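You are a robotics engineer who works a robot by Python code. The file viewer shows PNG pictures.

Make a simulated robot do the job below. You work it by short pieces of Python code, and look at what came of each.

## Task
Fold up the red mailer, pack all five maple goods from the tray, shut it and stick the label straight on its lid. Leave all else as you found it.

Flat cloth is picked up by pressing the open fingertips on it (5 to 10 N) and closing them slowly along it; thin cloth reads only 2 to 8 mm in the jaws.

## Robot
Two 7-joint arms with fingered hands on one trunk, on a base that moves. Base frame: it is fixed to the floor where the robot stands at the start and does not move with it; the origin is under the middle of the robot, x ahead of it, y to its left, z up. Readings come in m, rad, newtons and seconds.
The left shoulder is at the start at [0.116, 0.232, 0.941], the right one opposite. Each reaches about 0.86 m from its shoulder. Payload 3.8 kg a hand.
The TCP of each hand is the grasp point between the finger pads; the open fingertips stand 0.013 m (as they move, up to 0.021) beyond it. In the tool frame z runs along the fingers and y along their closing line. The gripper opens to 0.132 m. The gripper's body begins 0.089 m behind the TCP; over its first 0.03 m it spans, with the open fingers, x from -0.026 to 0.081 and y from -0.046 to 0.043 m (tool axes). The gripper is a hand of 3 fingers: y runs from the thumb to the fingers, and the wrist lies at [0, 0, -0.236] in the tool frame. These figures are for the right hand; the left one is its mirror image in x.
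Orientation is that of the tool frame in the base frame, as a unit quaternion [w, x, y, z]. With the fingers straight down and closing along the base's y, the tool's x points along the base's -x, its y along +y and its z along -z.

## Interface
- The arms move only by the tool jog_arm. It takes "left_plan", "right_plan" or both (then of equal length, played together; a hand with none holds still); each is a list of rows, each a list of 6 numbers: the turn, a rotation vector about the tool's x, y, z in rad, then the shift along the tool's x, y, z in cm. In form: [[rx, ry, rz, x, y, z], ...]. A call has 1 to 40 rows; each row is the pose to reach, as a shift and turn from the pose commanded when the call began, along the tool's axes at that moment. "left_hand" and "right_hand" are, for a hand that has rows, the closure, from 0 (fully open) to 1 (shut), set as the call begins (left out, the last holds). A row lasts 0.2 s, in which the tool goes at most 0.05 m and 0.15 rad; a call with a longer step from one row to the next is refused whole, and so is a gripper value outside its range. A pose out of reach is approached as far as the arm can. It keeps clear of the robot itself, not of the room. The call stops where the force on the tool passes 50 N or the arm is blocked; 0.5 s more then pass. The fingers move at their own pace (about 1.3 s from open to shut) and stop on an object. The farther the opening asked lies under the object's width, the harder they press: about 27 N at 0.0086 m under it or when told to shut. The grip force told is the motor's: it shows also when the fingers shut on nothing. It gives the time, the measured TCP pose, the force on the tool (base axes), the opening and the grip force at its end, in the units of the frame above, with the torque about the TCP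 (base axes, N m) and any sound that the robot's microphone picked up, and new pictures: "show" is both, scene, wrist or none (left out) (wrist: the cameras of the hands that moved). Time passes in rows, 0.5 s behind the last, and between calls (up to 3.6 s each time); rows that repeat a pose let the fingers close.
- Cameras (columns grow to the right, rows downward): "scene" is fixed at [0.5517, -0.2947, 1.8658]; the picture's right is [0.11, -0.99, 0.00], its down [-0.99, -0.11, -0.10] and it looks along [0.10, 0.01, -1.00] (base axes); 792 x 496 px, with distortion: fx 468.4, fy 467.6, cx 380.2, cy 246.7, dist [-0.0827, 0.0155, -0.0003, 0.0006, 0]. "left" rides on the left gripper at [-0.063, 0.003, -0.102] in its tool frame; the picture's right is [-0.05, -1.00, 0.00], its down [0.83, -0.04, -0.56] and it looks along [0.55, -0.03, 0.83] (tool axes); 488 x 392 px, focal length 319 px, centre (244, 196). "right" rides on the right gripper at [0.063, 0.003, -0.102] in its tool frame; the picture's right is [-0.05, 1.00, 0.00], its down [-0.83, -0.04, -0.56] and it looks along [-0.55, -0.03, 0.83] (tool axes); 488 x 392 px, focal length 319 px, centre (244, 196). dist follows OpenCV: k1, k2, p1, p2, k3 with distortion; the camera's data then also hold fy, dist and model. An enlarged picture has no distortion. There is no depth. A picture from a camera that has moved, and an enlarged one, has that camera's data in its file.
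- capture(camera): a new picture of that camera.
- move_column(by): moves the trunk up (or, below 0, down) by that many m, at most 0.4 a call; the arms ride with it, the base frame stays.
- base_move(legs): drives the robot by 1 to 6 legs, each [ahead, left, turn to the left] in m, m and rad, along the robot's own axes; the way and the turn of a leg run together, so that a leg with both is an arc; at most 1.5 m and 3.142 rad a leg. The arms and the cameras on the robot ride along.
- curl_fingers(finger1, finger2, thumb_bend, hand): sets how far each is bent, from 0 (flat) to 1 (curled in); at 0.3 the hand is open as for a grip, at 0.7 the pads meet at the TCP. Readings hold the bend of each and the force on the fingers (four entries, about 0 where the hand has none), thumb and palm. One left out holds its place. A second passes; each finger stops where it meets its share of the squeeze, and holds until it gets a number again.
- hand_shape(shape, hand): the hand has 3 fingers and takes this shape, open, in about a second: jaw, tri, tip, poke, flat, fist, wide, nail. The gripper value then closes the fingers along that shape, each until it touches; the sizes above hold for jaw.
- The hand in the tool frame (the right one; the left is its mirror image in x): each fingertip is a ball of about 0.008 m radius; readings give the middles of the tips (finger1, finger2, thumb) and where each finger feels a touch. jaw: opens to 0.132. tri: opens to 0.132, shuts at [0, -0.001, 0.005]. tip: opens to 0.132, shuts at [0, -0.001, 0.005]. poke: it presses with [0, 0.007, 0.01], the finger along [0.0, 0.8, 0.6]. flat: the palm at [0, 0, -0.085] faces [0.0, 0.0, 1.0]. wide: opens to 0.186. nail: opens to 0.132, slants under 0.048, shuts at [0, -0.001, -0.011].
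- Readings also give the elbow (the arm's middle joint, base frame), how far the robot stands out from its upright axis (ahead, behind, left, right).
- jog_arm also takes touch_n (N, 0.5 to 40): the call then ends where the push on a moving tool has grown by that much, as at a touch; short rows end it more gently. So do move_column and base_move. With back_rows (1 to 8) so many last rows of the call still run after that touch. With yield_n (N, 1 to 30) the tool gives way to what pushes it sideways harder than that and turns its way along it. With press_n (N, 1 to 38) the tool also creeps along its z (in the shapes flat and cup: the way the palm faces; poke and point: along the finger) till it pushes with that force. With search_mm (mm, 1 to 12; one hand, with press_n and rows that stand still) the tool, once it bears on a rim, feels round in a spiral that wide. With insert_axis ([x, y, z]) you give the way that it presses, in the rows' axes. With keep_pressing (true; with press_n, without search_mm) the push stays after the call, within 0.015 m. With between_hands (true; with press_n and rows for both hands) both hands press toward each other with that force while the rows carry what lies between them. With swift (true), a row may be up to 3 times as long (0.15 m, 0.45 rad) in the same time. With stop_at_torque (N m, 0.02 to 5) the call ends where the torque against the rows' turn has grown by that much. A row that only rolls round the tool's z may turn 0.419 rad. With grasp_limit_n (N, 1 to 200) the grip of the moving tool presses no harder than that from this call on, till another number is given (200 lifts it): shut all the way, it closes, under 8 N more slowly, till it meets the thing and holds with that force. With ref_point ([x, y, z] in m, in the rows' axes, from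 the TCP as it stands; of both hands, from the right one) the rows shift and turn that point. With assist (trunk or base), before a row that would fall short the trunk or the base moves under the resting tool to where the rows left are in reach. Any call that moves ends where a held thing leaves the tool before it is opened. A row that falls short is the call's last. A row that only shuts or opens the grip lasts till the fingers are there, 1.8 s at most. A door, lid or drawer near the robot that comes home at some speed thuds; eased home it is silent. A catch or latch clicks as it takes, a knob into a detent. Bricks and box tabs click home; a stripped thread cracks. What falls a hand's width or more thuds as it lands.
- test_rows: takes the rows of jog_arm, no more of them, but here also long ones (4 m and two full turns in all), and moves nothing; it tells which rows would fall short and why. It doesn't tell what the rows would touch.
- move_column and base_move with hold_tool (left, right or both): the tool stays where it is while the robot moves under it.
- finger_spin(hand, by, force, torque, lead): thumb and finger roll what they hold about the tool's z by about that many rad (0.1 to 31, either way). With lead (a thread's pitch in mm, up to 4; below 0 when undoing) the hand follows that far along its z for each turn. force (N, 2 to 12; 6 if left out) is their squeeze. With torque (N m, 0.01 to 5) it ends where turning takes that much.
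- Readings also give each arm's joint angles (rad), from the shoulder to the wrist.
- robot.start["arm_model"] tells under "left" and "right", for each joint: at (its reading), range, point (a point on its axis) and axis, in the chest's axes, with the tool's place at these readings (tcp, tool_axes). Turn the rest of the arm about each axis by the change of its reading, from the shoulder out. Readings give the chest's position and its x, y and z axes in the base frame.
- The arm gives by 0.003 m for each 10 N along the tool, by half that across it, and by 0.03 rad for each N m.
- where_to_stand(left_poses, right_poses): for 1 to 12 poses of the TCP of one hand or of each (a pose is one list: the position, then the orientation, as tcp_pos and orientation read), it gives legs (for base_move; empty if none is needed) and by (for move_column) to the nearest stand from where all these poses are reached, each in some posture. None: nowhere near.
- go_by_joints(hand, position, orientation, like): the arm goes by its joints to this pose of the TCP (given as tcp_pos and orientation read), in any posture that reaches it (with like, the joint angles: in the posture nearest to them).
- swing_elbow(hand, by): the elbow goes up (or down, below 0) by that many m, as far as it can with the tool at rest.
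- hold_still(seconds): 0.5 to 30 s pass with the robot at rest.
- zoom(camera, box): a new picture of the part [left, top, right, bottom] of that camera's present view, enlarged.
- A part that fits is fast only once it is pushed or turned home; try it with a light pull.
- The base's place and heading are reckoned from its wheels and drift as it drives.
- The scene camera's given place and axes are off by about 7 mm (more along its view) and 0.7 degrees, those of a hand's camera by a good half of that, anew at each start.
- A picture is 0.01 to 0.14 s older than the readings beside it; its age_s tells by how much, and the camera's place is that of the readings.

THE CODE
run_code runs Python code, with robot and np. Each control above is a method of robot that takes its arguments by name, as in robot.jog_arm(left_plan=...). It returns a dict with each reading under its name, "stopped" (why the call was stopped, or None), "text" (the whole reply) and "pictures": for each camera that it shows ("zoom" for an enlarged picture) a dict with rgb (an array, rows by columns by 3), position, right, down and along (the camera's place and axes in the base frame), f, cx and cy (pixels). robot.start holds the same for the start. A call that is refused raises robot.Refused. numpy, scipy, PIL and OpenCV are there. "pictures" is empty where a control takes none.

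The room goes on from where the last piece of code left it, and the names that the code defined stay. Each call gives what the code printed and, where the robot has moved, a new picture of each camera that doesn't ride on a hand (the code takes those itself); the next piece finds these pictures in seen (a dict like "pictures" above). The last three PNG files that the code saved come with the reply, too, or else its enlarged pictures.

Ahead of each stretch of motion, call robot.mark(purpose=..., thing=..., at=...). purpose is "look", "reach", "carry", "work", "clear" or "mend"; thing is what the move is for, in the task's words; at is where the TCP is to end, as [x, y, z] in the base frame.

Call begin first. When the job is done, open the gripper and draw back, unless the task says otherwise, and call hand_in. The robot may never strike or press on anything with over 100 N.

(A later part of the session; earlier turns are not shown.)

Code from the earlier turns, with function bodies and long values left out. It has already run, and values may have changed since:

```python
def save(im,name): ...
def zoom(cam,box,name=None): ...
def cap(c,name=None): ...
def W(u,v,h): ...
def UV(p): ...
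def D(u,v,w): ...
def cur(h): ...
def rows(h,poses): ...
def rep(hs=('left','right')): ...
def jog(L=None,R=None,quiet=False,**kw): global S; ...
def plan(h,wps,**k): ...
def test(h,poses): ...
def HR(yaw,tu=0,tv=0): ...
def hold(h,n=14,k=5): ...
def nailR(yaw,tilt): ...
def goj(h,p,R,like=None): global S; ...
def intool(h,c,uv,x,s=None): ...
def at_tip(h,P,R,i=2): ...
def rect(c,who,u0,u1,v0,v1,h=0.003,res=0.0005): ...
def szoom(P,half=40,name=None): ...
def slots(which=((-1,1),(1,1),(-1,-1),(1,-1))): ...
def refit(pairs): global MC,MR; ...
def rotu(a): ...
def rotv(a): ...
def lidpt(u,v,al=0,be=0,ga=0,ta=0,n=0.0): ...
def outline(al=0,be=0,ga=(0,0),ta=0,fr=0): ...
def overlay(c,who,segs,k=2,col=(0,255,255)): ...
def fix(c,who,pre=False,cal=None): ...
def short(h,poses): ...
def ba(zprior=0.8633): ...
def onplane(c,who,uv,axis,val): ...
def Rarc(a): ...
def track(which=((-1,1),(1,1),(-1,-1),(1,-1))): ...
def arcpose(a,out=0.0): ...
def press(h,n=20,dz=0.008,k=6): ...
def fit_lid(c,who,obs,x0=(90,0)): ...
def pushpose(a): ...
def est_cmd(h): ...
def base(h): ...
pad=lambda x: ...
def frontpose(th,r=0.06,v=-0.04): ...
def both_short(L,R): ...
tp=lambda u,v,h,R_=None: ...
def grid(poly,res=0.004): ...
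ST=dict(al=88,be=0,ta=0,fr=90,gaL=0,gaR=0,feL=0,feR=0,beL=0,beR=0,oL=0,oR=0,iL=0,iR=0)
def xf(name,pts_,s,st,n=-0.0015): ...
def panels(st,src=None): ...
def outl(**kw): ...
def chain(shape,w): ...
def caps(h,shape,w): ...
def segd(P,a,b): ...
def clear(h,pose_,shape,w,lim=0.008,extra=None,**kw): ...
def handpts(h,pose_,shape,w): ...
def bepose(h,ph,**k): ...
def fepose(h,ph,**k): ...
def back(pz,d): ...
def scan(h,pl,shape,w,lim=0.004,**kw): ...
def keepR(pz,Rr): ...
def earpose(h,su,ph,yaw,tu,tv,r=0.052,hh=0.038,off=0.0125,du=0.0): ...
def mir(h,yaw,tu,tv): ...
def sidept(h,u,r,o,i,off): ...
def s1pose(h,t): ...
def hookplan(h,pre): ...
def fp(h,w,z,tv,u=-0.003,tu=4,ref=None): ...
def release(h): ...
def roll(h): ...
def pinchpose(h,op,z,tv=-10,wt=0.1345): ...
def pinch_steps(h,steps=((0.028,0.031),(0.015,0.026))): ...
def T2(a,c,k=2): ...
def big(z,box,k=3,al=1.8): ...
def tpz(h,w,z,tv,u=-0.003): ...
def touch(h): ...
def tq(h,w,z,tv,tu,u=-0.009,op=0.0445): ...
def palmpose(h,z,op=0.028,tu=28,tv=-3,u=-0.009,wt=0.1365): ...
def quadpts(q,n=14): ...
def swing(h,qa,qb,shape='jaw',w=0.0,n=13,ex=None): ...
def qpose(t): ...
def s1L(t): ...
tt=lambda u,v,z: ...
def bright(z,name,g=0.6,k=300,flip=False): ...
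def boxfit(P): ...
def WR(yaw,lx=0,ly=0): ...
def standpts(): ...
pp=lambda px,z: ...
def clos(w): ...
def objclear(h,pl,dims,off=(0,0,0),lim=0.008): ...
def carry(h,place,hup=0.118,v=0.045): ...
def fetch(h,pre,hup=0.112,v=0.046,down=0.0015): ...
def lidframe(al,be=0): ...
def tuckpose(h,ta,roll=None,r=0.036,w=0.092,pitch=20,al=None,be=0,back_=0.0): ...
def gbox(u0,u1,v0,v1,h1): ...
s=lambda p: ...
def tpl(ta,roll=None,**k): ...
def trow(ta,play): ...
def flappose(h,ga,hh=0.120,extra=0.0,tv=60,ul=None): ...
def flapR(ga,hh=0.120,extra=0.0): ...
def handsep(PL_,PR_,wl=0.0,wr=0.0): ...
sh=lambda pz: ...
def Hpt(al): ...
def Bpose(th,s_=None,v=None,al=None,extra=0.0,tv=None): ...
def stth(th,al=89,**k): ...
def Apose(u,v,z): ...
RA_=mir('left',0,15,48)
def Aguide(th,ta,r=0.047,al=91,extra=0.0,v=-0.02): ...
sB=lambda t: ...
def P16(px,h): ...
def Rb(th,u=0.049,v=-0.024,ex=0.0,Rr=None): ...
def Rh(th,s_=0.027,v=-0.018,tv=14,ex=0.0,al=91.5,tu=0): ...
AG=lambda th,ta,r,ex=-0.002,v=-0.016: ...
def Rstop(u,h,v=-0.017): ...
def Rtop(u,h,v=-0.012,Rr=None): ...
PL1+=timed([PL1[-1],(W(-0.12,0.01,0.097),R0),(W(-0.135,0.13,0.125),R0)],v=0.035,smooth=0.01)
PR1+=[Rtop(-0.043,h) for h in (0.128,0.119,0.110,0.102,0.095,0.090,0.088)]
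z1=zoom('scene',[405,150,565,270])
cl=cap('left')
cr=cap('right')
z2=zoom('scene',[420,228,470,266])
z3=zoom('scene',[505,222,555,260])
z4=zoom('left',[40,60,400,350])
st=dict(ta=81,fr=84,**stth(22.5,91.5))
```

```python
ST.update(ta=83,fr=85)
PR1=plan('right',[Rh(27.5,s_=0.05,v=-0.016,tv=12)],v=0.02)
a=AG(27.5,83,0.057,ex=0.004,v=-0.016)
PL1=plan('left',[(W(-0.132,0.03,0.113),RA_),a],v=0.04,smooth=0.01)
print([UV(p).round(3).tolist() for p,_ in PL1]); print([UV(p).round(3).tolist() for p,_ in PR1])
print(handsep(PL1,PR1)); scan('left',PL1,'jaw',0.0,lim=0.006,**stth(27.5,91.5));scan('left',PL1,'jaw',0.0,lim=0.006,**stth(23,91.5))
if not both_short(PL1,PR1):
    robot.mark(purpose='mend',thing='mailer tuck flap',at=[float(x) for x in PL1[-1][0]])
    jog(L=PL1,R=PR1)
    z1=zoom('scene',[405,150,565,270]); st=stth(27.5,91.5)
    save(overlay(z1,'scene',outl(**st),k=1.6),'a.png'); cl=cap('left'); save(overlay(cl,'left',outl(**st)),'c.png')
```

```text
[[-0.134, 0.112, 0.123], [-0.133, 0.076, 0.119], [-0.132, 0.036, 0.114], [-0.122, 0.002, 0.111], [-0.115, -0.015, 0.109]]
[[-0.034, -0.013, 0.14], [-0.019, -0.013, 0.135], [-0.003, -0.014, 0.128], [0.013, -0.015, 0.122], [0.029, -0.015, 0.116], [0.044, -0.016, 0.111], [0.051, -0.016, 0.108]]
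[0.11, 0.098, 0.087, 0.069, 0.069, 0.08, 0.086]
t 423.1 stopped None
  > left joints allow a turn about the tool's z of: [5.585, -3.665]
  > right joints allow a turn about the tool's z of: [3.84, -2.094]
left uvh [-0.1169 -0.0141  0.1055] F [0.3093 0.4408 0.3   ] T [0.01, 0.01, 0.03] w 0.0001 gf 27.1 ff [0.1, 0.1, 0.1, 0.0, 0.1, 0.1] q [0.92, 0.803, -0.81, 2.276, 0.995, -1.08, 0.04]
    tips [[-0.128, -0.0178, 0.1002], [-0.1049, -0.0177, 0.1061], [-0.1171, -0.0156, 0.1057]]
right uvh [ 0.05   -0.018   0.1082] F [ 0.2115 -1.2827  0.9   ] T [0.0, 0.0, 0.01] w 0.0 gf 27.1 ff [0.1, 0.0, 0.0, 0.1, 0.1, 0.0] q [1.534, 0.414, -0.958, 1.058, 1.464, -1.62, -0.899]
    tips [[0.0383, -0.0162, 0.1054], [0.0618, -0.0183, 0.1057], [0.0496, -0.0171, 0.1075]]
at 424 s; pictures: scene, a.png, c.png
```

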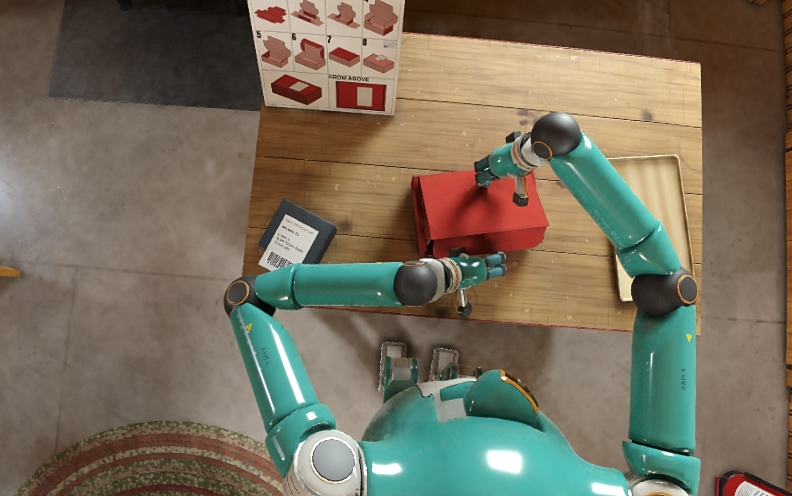

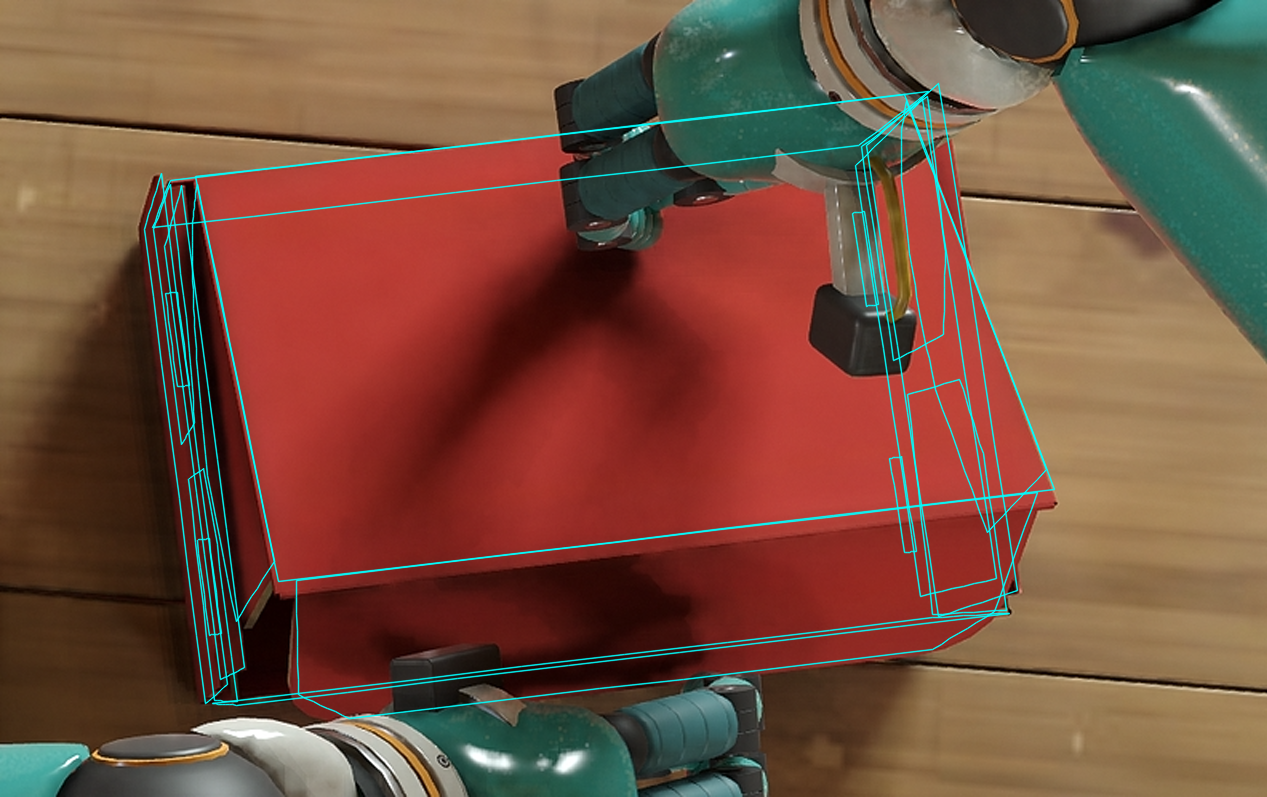

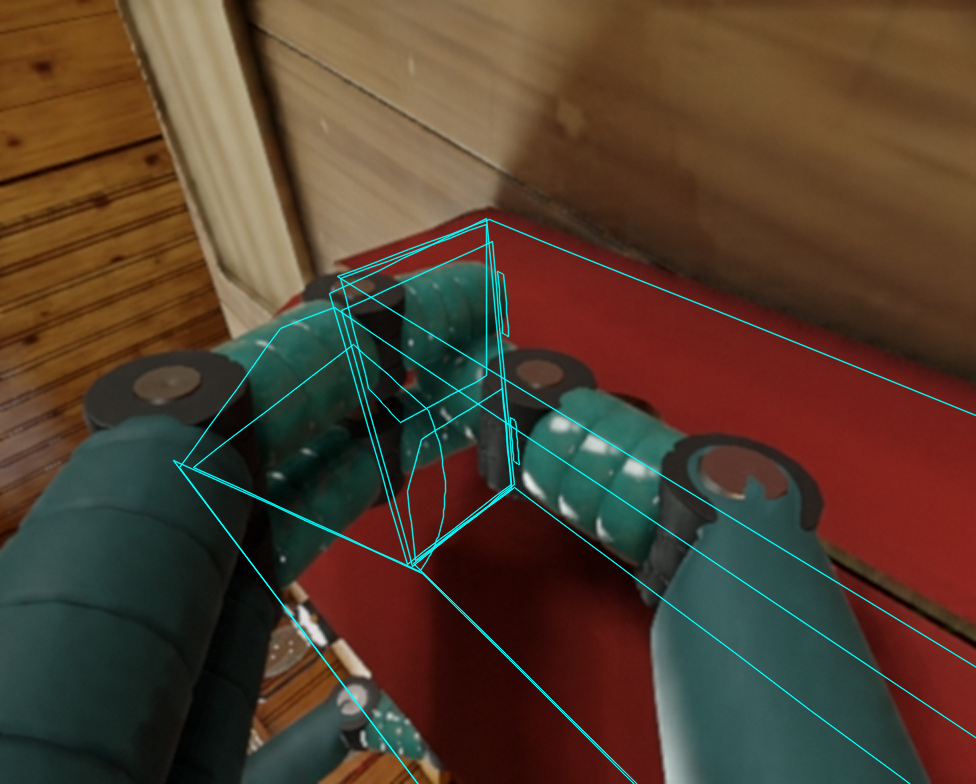

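```python
p0,R0=base('left'); q0,Q0=base('right')
PL1=[(p0+D(du,0,dh),R0) for du,dh in [(0.004,0),(0.009,0),(0.014,0),(0.019,0),(0.0225,0),(0.0235,0),(0.0235,0)]]
PR1=[(q0+D(0,0,dh),Q0) for dh in [0,-0.0005,-0.001,-0.0015,-0.002,-0.002,-0.002]]
if not both_short(PL1,PR1):
    robot.mark(purpose='work',thing='mailer tuck flap',at=[float(x) for x in PL1[-1][0]])
    jog(L=PL1,R=PR1)
    z1=zoom('scene',[405,150,565,270]); bright(z1,'a.png'); z2=zoom('scene',[490,225,560,260]); bright(z2,'b.png'); cl=cap('left'); bright(cl,'c.png')
```

```text
t 428.4 stopped None
  > left joints allow a turn about the tool's z of: [5.76, -3.665]
  > right joints allow a turn about the tool's z of: [3.84, -2.094]
left uvh [-0.092  -0.0149  0.1047] F [-2.5593  0.9111 -0.1   ] T [0.02, 0.0, -0.01] w 0.0001 gf 27.1 ff [0.0, 0.0, 0.1, 0.1, 0.1, 0.0] q [0.942, 0.812, -0.801, 2.196, 1.061, -1.045, -0.035]
    tips [[-0.1032, -0.0186, 0.0995], [-0.08, -0.0185, 0.1052], [-0.0923, -0.0164, 0.1049]]
right uvh [ 0.0514 -0.0177  0.108 ] F [ 1.4484 -1.2658  4.4   ] T [-0.02, 0.05, -0.01] w 0.0 gf 26.7 ff [0.0, 0.1, 0.0, 0.0, 0.1, 0.0] q [1.534, 0.407, -0.96, 1.045, 1.461, -1.616, -0.906]
    tips [[0.0397, -0.0159, 0.1052], [0.0632, -0.018, 0.1055], [0.051, -0.0168, 0.1073]]
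at 431 s; pictures: scene, a.png, b.png, c.png
```

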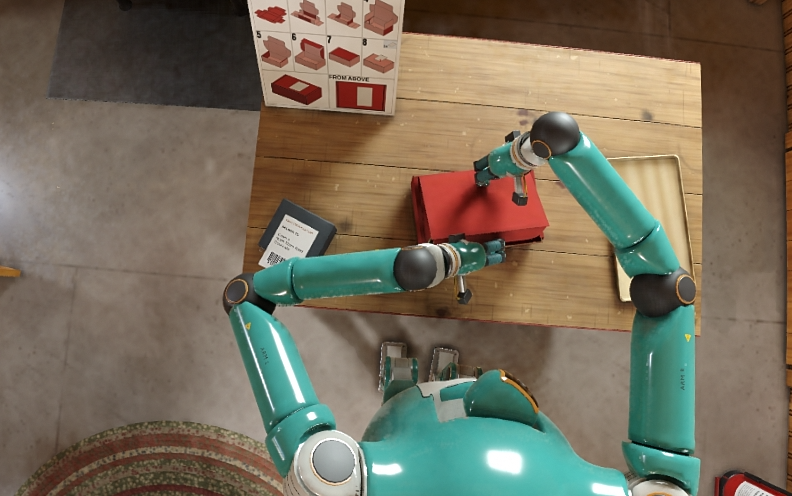

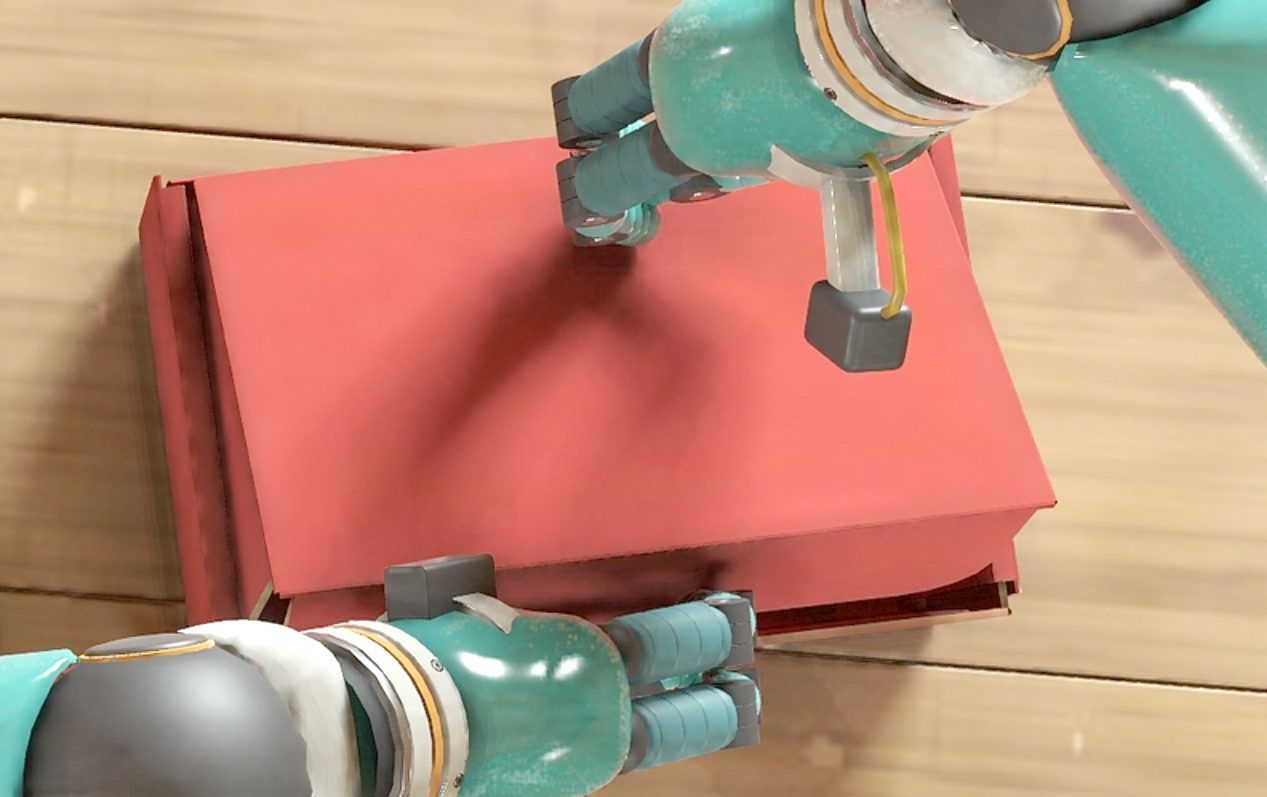

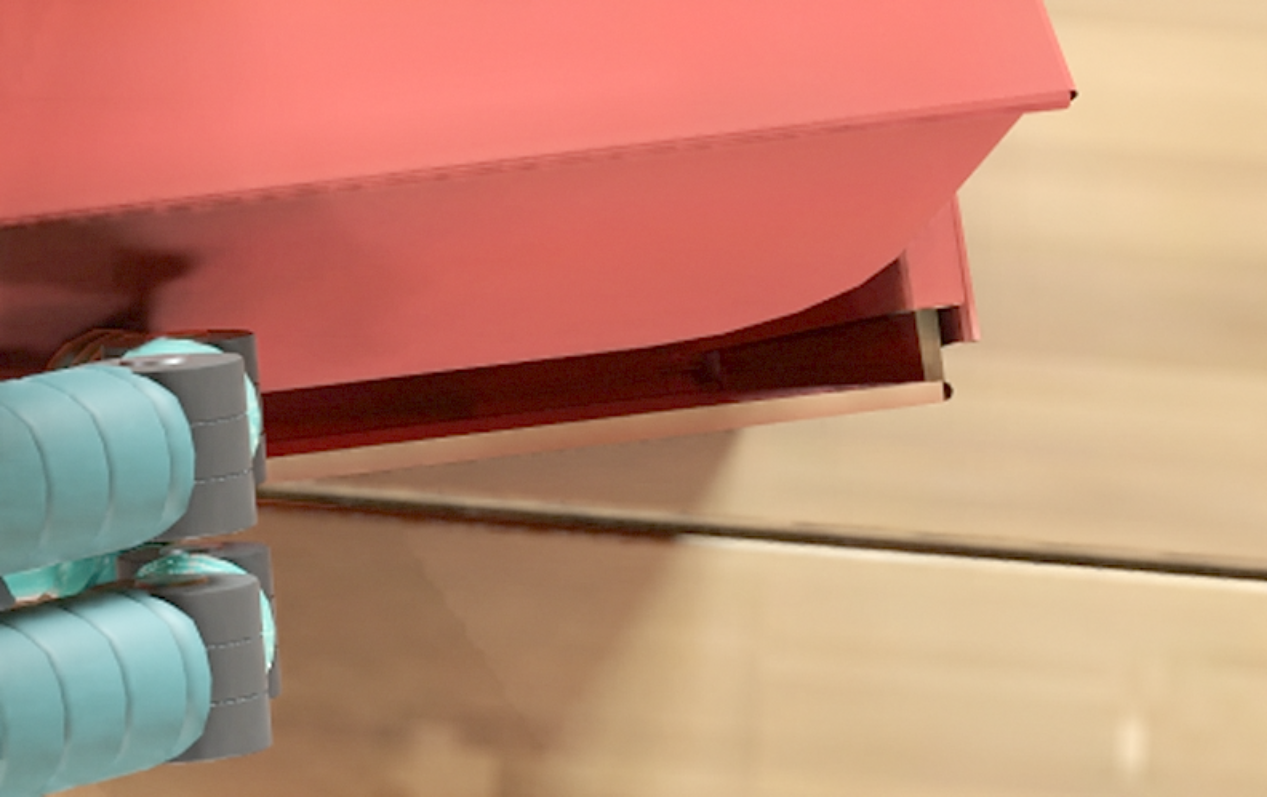

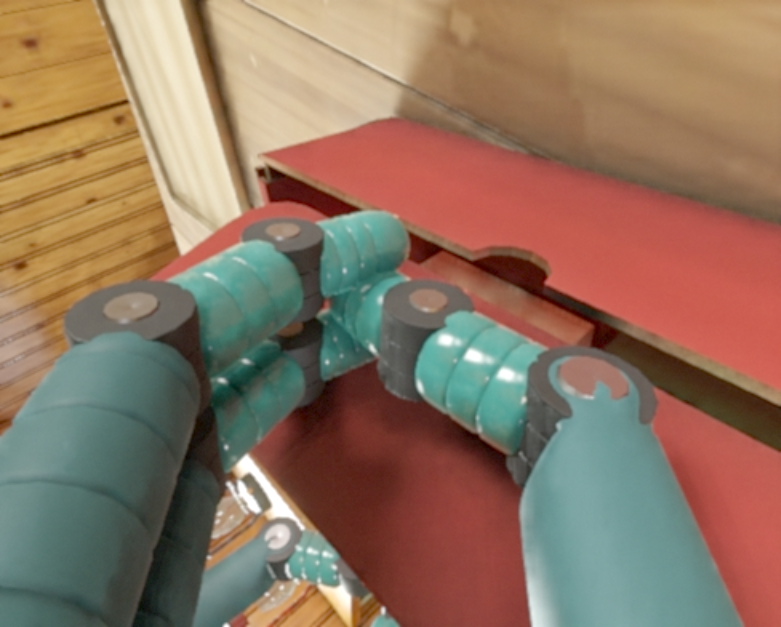

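```python
p0,R0=base('left')
ths=[24.5,22,19.5,17,14,11,8,5.5,3.5,2,2]
PR1=[Rh(th,s_=0.05,v=-0.016,tv=12,ex=-0.001) for th in ths]
PL1=[(p0+D(du,0,dh),R0) for du,dh in [(-0.001,-0.002),(-0.0025,-0.005),(-0.0045,-0.008),(-0.009,-0.009),(-0.016,-0.010),(-0.023,-0.012),(-0.027,-0.014)]]
print(UV(base('right')[0]),[UV(p).round(4).tolist() for p,_ in PR1]); print(handsep(PL1,PR1))
if not both_short(PL1,PR1):
    robot.mark(purpose='work',thing='mailer lid',at=[float(x) for x in PR1[-1][0]])
    jog(L=PL1,R=PR1)
    z1=zoom('scene',[405,150,565,270]); bright(z1,'a.png'); cr=cap('right'); bright(cr,'b.png'); cl=cap('left'); bright(cl,'c.png')
```

```text
[ 0.0512 -0.0164  0.1059] [[0.0491, -0.0164, 0.1048], [0.0479, -0.0164, 0.103], [0.0467, -0.0164, 0.1011], [0.0457, -0.0164, 0.0991], [0.0445, -0.0164, 0.0968], [0.0435, -0.0164, 0.0943], [0.0426, -0.0164, 0.0918], [0.0419, -0.0164, 0.0897], [0.0415, -0.0164, 0.088], [0.0412, -0.0164, 0.0867], [0.0412, -0.0164, 0.0867]]
[0.063, 0.064, 0.065, 0.068, 0.072, 0.078, 0.08, 0.079, 0.078, 0.077, 0.077]
t 435.4 stopped None
  > left joints allow a turn about the tool's z of: [5.585, -3.665]
  > right joints allow a turn about the tool's z of: [3.84, -2.094]
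left uvh [-0.1205 -0.0147  0.0922] F [-0.0229 -0.0973 -0.1   ] T [-0.01, -0.02, -0.02] w 0.0001 gf 26.8 ff [0.1, 0.0, 0.1, 0.0, 0.0, 0.0] q [0.892, 0.794, -0.831, 2.272, 0.958, -1.063, 0.033]
    tips [[-0.1317, -0.0185, 0.0869], [-0.1086, -0.0184, 0.0928], [-0.1208, -0.0163, 0.0924]]
right uvh [ 0.0413 -0.0155  0.0886] F [ 1.4886 -0.6589  5.5   ] T [0.03, 0.04, 0.0] w 0.0 gf 27.4 ff [0.0, 0.1, 0.0, 0.0, 0.0, 0.0] q [1.487, 0.424, -0.967, 1.119, 1.442, -1.593, -0.871]
    tips [[0.0296, -0.0137, 0.0857], [0.0531, -0.0158, 0.0862], [0.0409, -0.0145, 0.0879]]
at 437 s; pictures: scene, a.png, b.png, c.png
```

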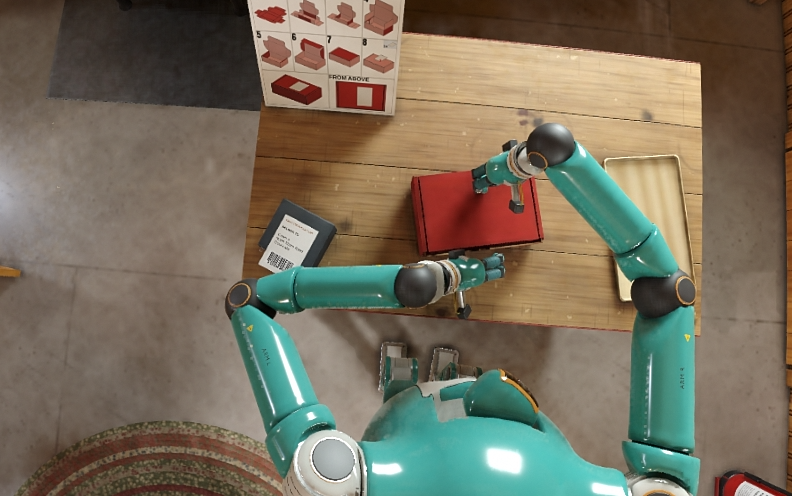

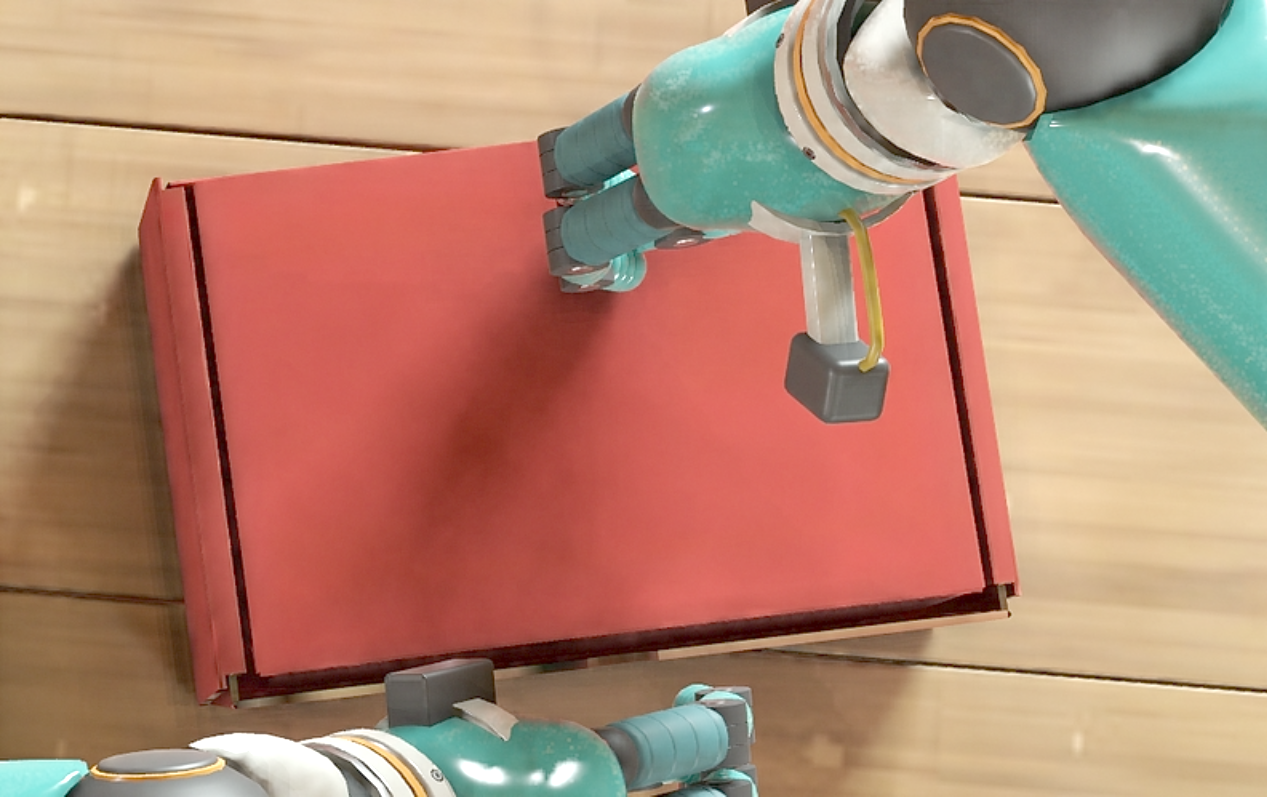

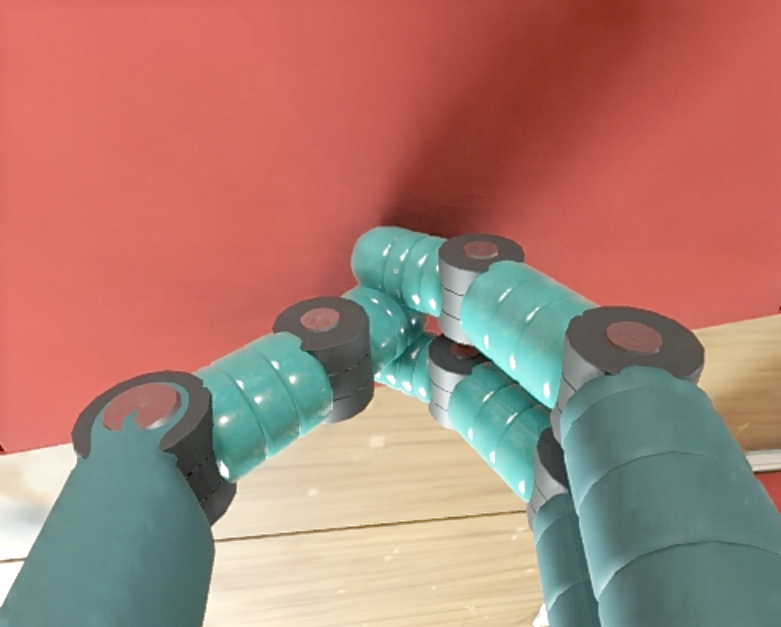

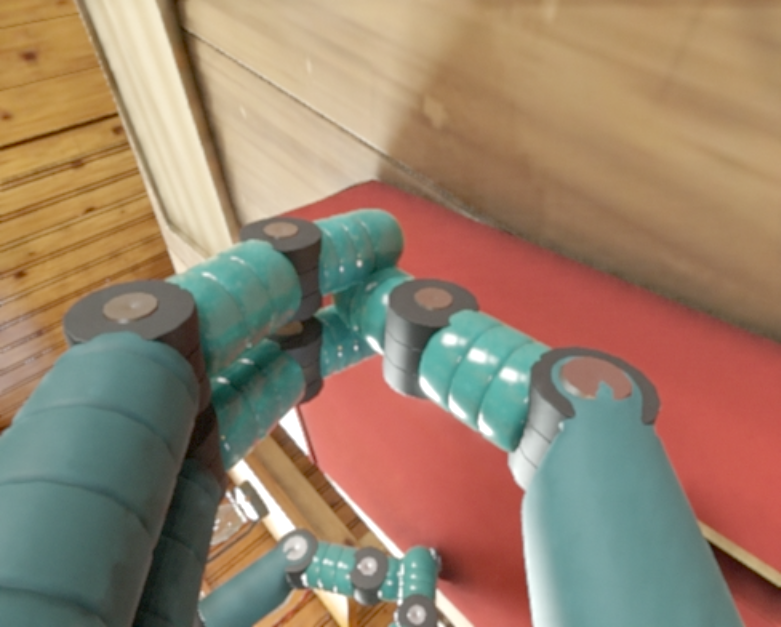

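```python
press('right',n=14,dz=0.004,k=6)
z1=zoom('scene',[405,150,565,270]); bright(z1,'a.png'); cl=cap('left'); bright(cl,'c.png')
```

```text
t 441.0 stopped None
  > left_mean force: [0.0, -0.02, 0.07]
  > right_mean force: [-0.58, 0.25, 14.7]
  > right joints allow a turn about the tool's z of: [3.84, -2.094]
right uvh [ 0.0406 -0.0138  0.0867] F [ 1.0538  0.9846 13.    ] T [0.04, -0.08, 0.0] w 0.0 gf 26.9 ff [0.0, 0.0, 0.0, 0.0, 0.0, 0.0] q [1.482, 0.422, -0.967, 1.124, 1.436, -1.585, -0.871]
    tips [[0.0284, -0.0132, 0.0834], [0.0525, -0.0156, 0.0845], [0.0402, -0.0128, 0.086]]
at 442 s; pictures: scene, a.png, c.png
```

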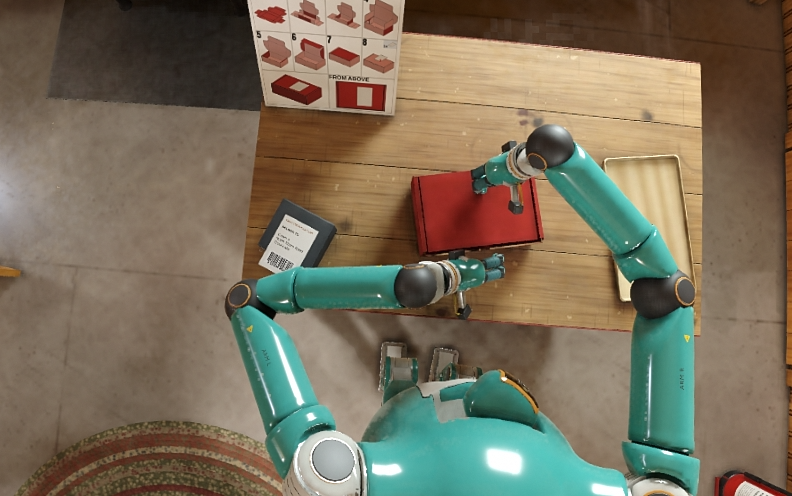

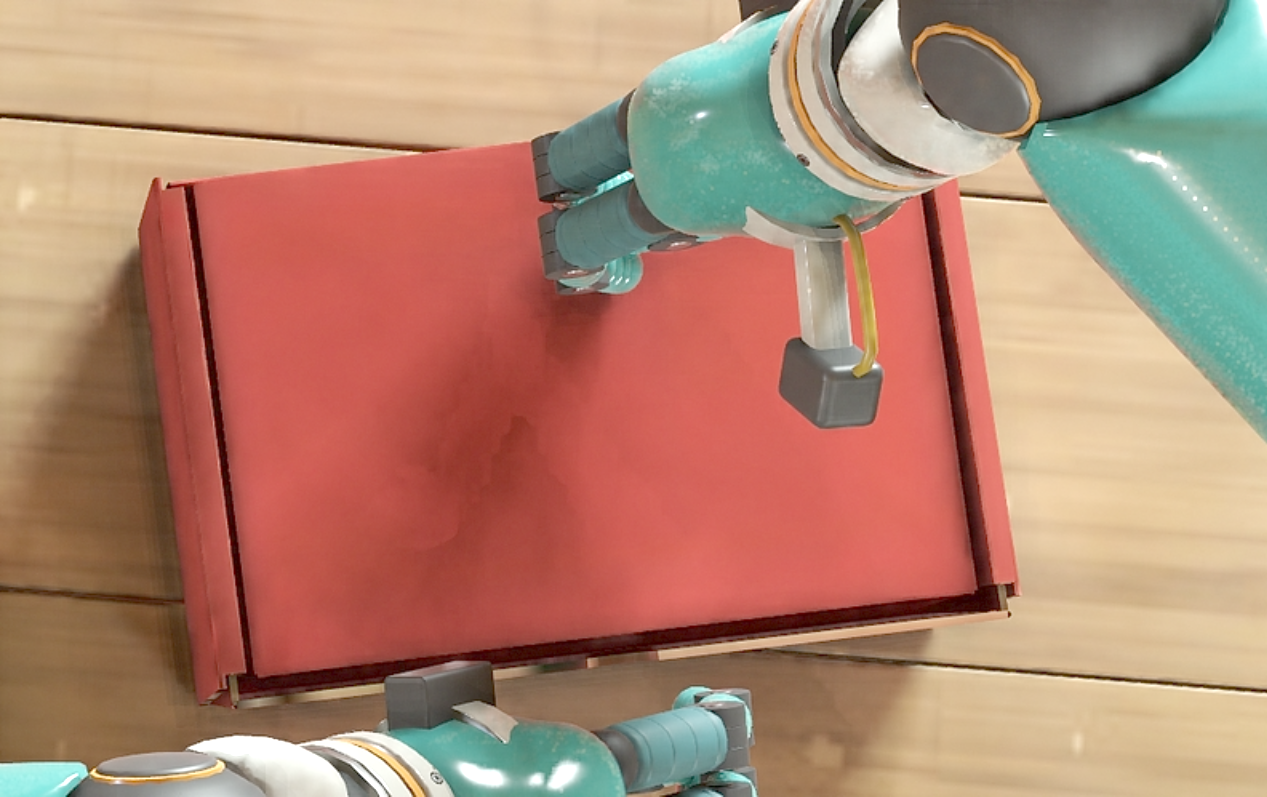

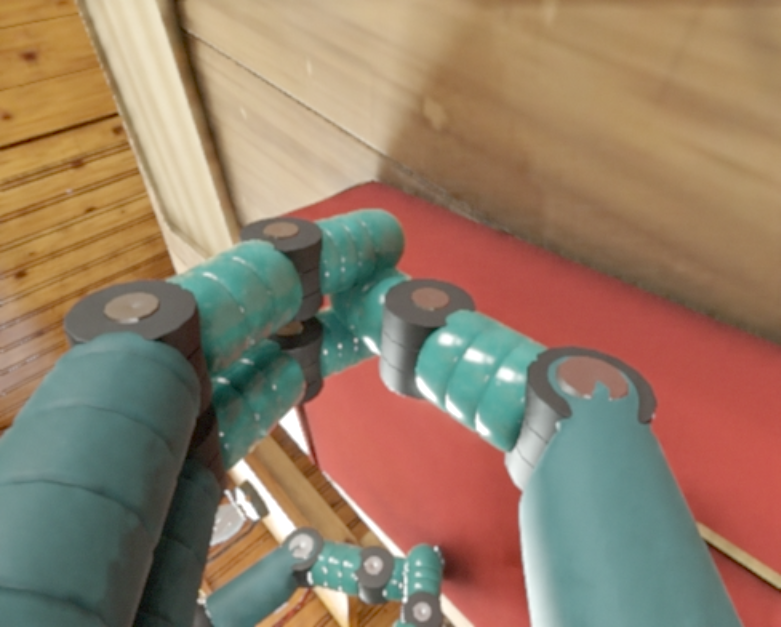

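```python
PL1=plan('left',[(W(-0.116,-0.024,0.066),RA_),(W(-0.109,-0.026,0.063),RA_)],v=0.016)
print(clear('left',(W(-0.100,-0.026,0.063),RA_),'jaw',0.0,lim=0.012,fr=90,ta=90,**stth(0,91.5)))
PL2=[(W(u,-0.026,0.063),RA_) for u in (-0.106,-0.103,-0.100,-0.098,-0.096,-0.096)]
if not short('left',PL1+PL2):
    robot.mark(purpose='work',thing='mailer front wall',at=[float(x) for x in PL2[-1][0]])
    jog(L=PL1+PL2,touch_n=7); rep(('right',))
    z1=zoom('scene',[405,150,565,270]); bright(z1,'a.png'); z2=zoom('scene',[490,225,560,260]); bright(z2,'b.png')
```

```text
{'front': (-0.0037, 'f2d'), 'lid': (0.0042, 'f2d'), 'tuck': (0.0012, 'f2d')}
t 447.8 stopped stopped in row 10 (left hand): the force on the tool changed by as much as was asked; the commanded pose now lies on the row's line, as far along as the tool got
  > left joints allow a turn about the tool's z of: [5.585, -3.84]
  > stopped in row 10 (left hand): the force on the tool changed by as much as was asked; the commanded pose now lies on the row's line, as far along as the tool got
left uvh [-0.1027 -0.0243  0.0607] F [-2.5653 -0.4231  0.9   ] T [-0.01, -0.02, -0.04] w 0.0001 gf 27.5 ff [0.0, 0.1, 0.0, 0.0, 0.1, 0.1] q [0.871, 0.763, -0.874, 2.155, 0.948, -0.981, -0.058]
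    tips [[-0.1139, -0.028, 0.0554], [-0.0912, -0.0292, 0.0616], [-0.1021, -0.0261, 0.0612]]
t 447.8 stopped stopped in row 10 (left hand): the force on the tool changed by as much as was asked; the commanded pose now lies on the row's line, as far along as the tool got
  > left joints allow a turn about the tool's z of: [5.585, -3.84]
  > stopped in row 10 (left hand): the force on the tool changed by as much as was asked; the commanded pose now lies on the row's line, as far along as the tool got
right uvh [ 0.0407 -0.0139  0.0866] F [ 0.6645  1.0763 14.6   ] T [0.01, -0.01, -0.01] w 0.0 gf 26.9 ff [0.0, 0.0, 0.1, 0.0, 0.1, 0.2] q [1.482, 0.422, -0.967, 1.122, 1.435, -1.583, -0.873]
    tips [[0.0285, -0.0133, 0.0833], [0.0526, -0.0157, 0.0844], [0.0403, -0.0129, 0.0859]]
at 449 s; pictures: scene, a.png, b.png
```

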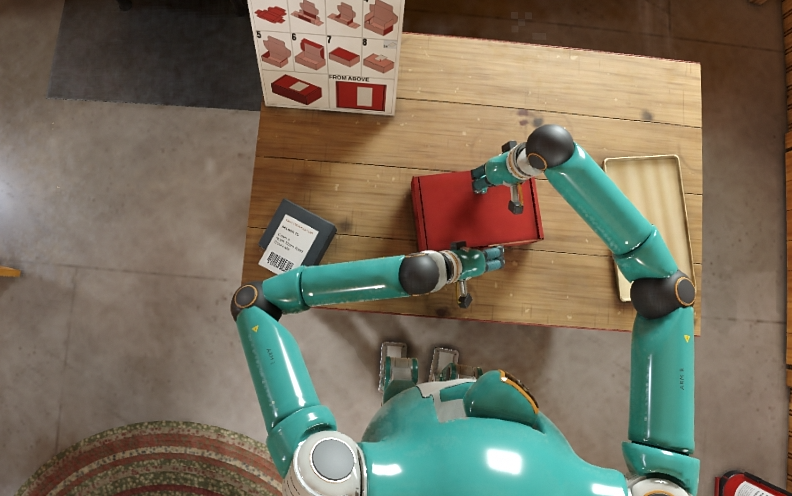

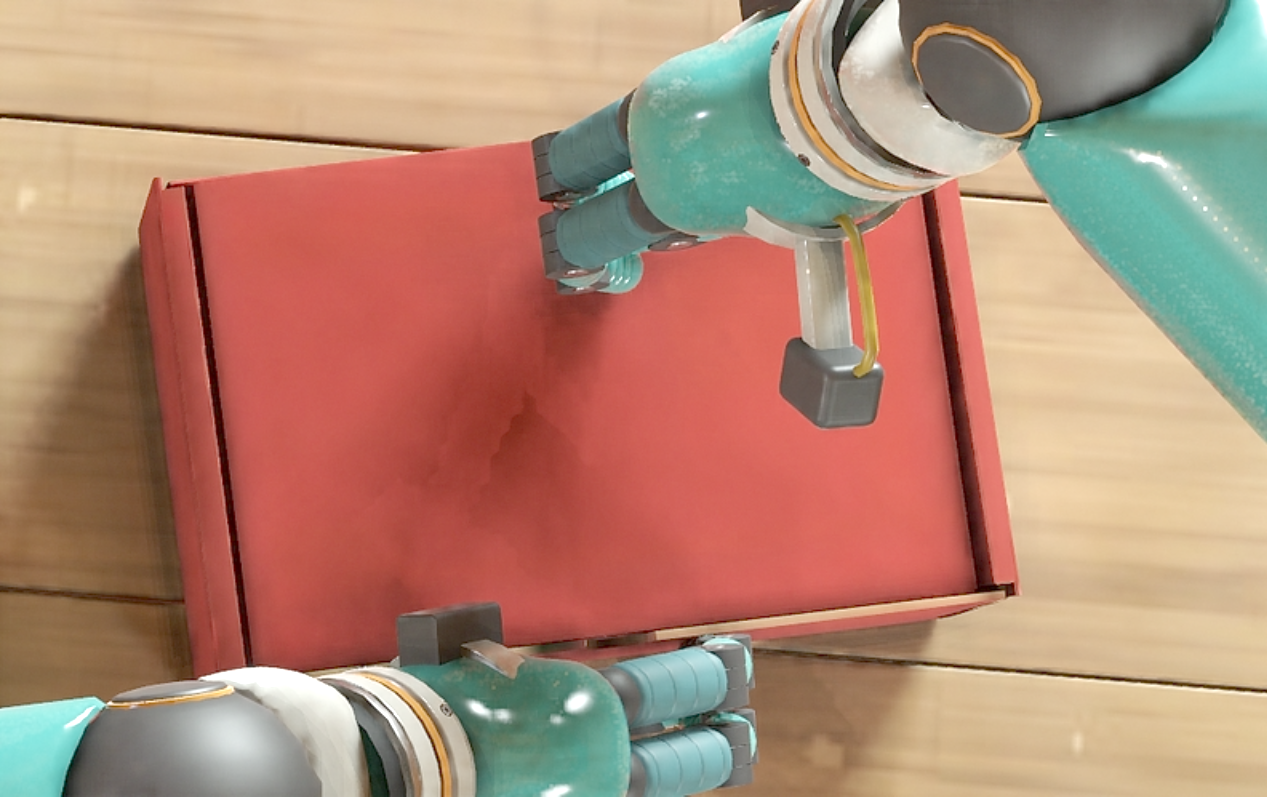

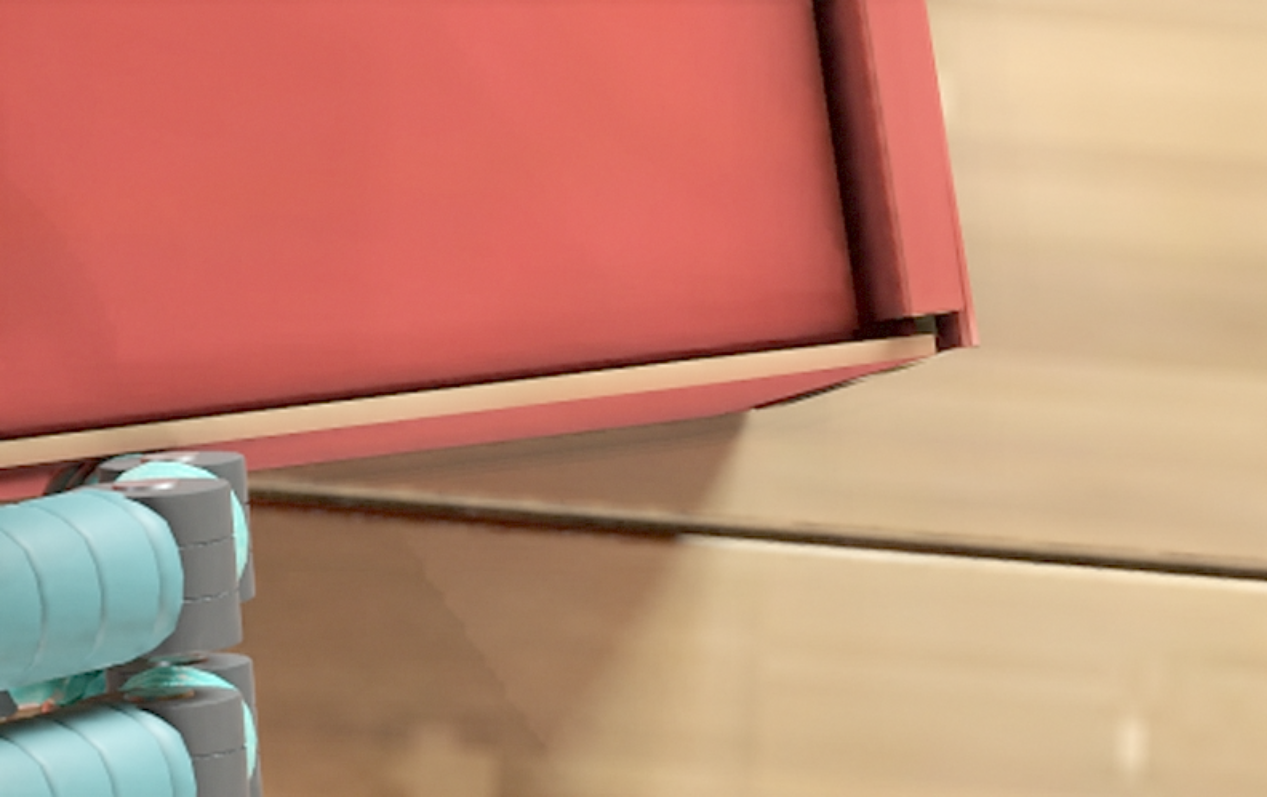

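```python
p0,R0=base('left'); q1,Q1=cur('right'); q0,Q0=base('right'); print(UV(q0),UV(q1))
PL1=[(p0+D(du,dv,dh),R0) for du,dv,dh in [(-0.003,0,0),(-0.007,0,0),(-0.013,0.004,0.003),(-0.02,0.012,0.01),(-0.024,0.02,0.016)]]
PR1=[(q0,Q0),(q0,Q0),(q1+[0,0,0.001],Q0),(q1+[0,0,0.006],Q0),(q1+[0,0,0.012],Q0)]
robot.mark(purpose='clear',thing='mailer lid',at=[float(x) for x in PR1[-1][0]])
jog(L=PL1,R=PR1)
z1=zoom('scene',[405,150,565,270]); bright(z1,'a.png'); z2=zoom('scene',[490,225,560,260]); bright(z2,'b.png'); cl=cap('left'); bright(cl,'c.png')
```

```text
[ 0.0406 -0.0136  0.0824] [ 0.0407 -0.0139  0.0866]
t 450.9 stopped None
  > left joints allow a turn about the tool's z of: [5.411, -3.665]
  > right joints allow a turn about the tool's z of: [3.84, -2.094]
left uvh [-0.1251 -0.0051  0.0747] F [0.3781 0.7328 0.2   ] T [0.0, 0.0, -0.01] w 0.0001 gf 26.7 ff [0.0, 0.1, 0.1, 0.0, 0.0, 0.0] q [0.843, 0.817, -0.845, 2.286, 0.932, -1.026, 0.01]
    tips [[-0.1363, -0.0089, 0.0694], [-0.1136, -0.0101, 0.0755], [-0.1245, -0.007, 0.0752]]
right uvh [ 0.0422 -0.0158  0.0949] F [ 0.4408 -0.3093  0.7   ] T [0.04, -0.01, 0.0] w 0.0 gf 27.0 ff [0.1, 0.0, 0.0, 0.1, 0.0, 0.0] q [1.497, 0.424, -0.958, 1.119, 1.443, -1.607, -0.867]
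    tips [[0.03, -0.014, 0.0922], [0.0535, -0.0165, 0.0921], [0.0418, -0.0148, 0.0942]]
at 453 s; pictures: scene, a.png, b.png, c.png
```

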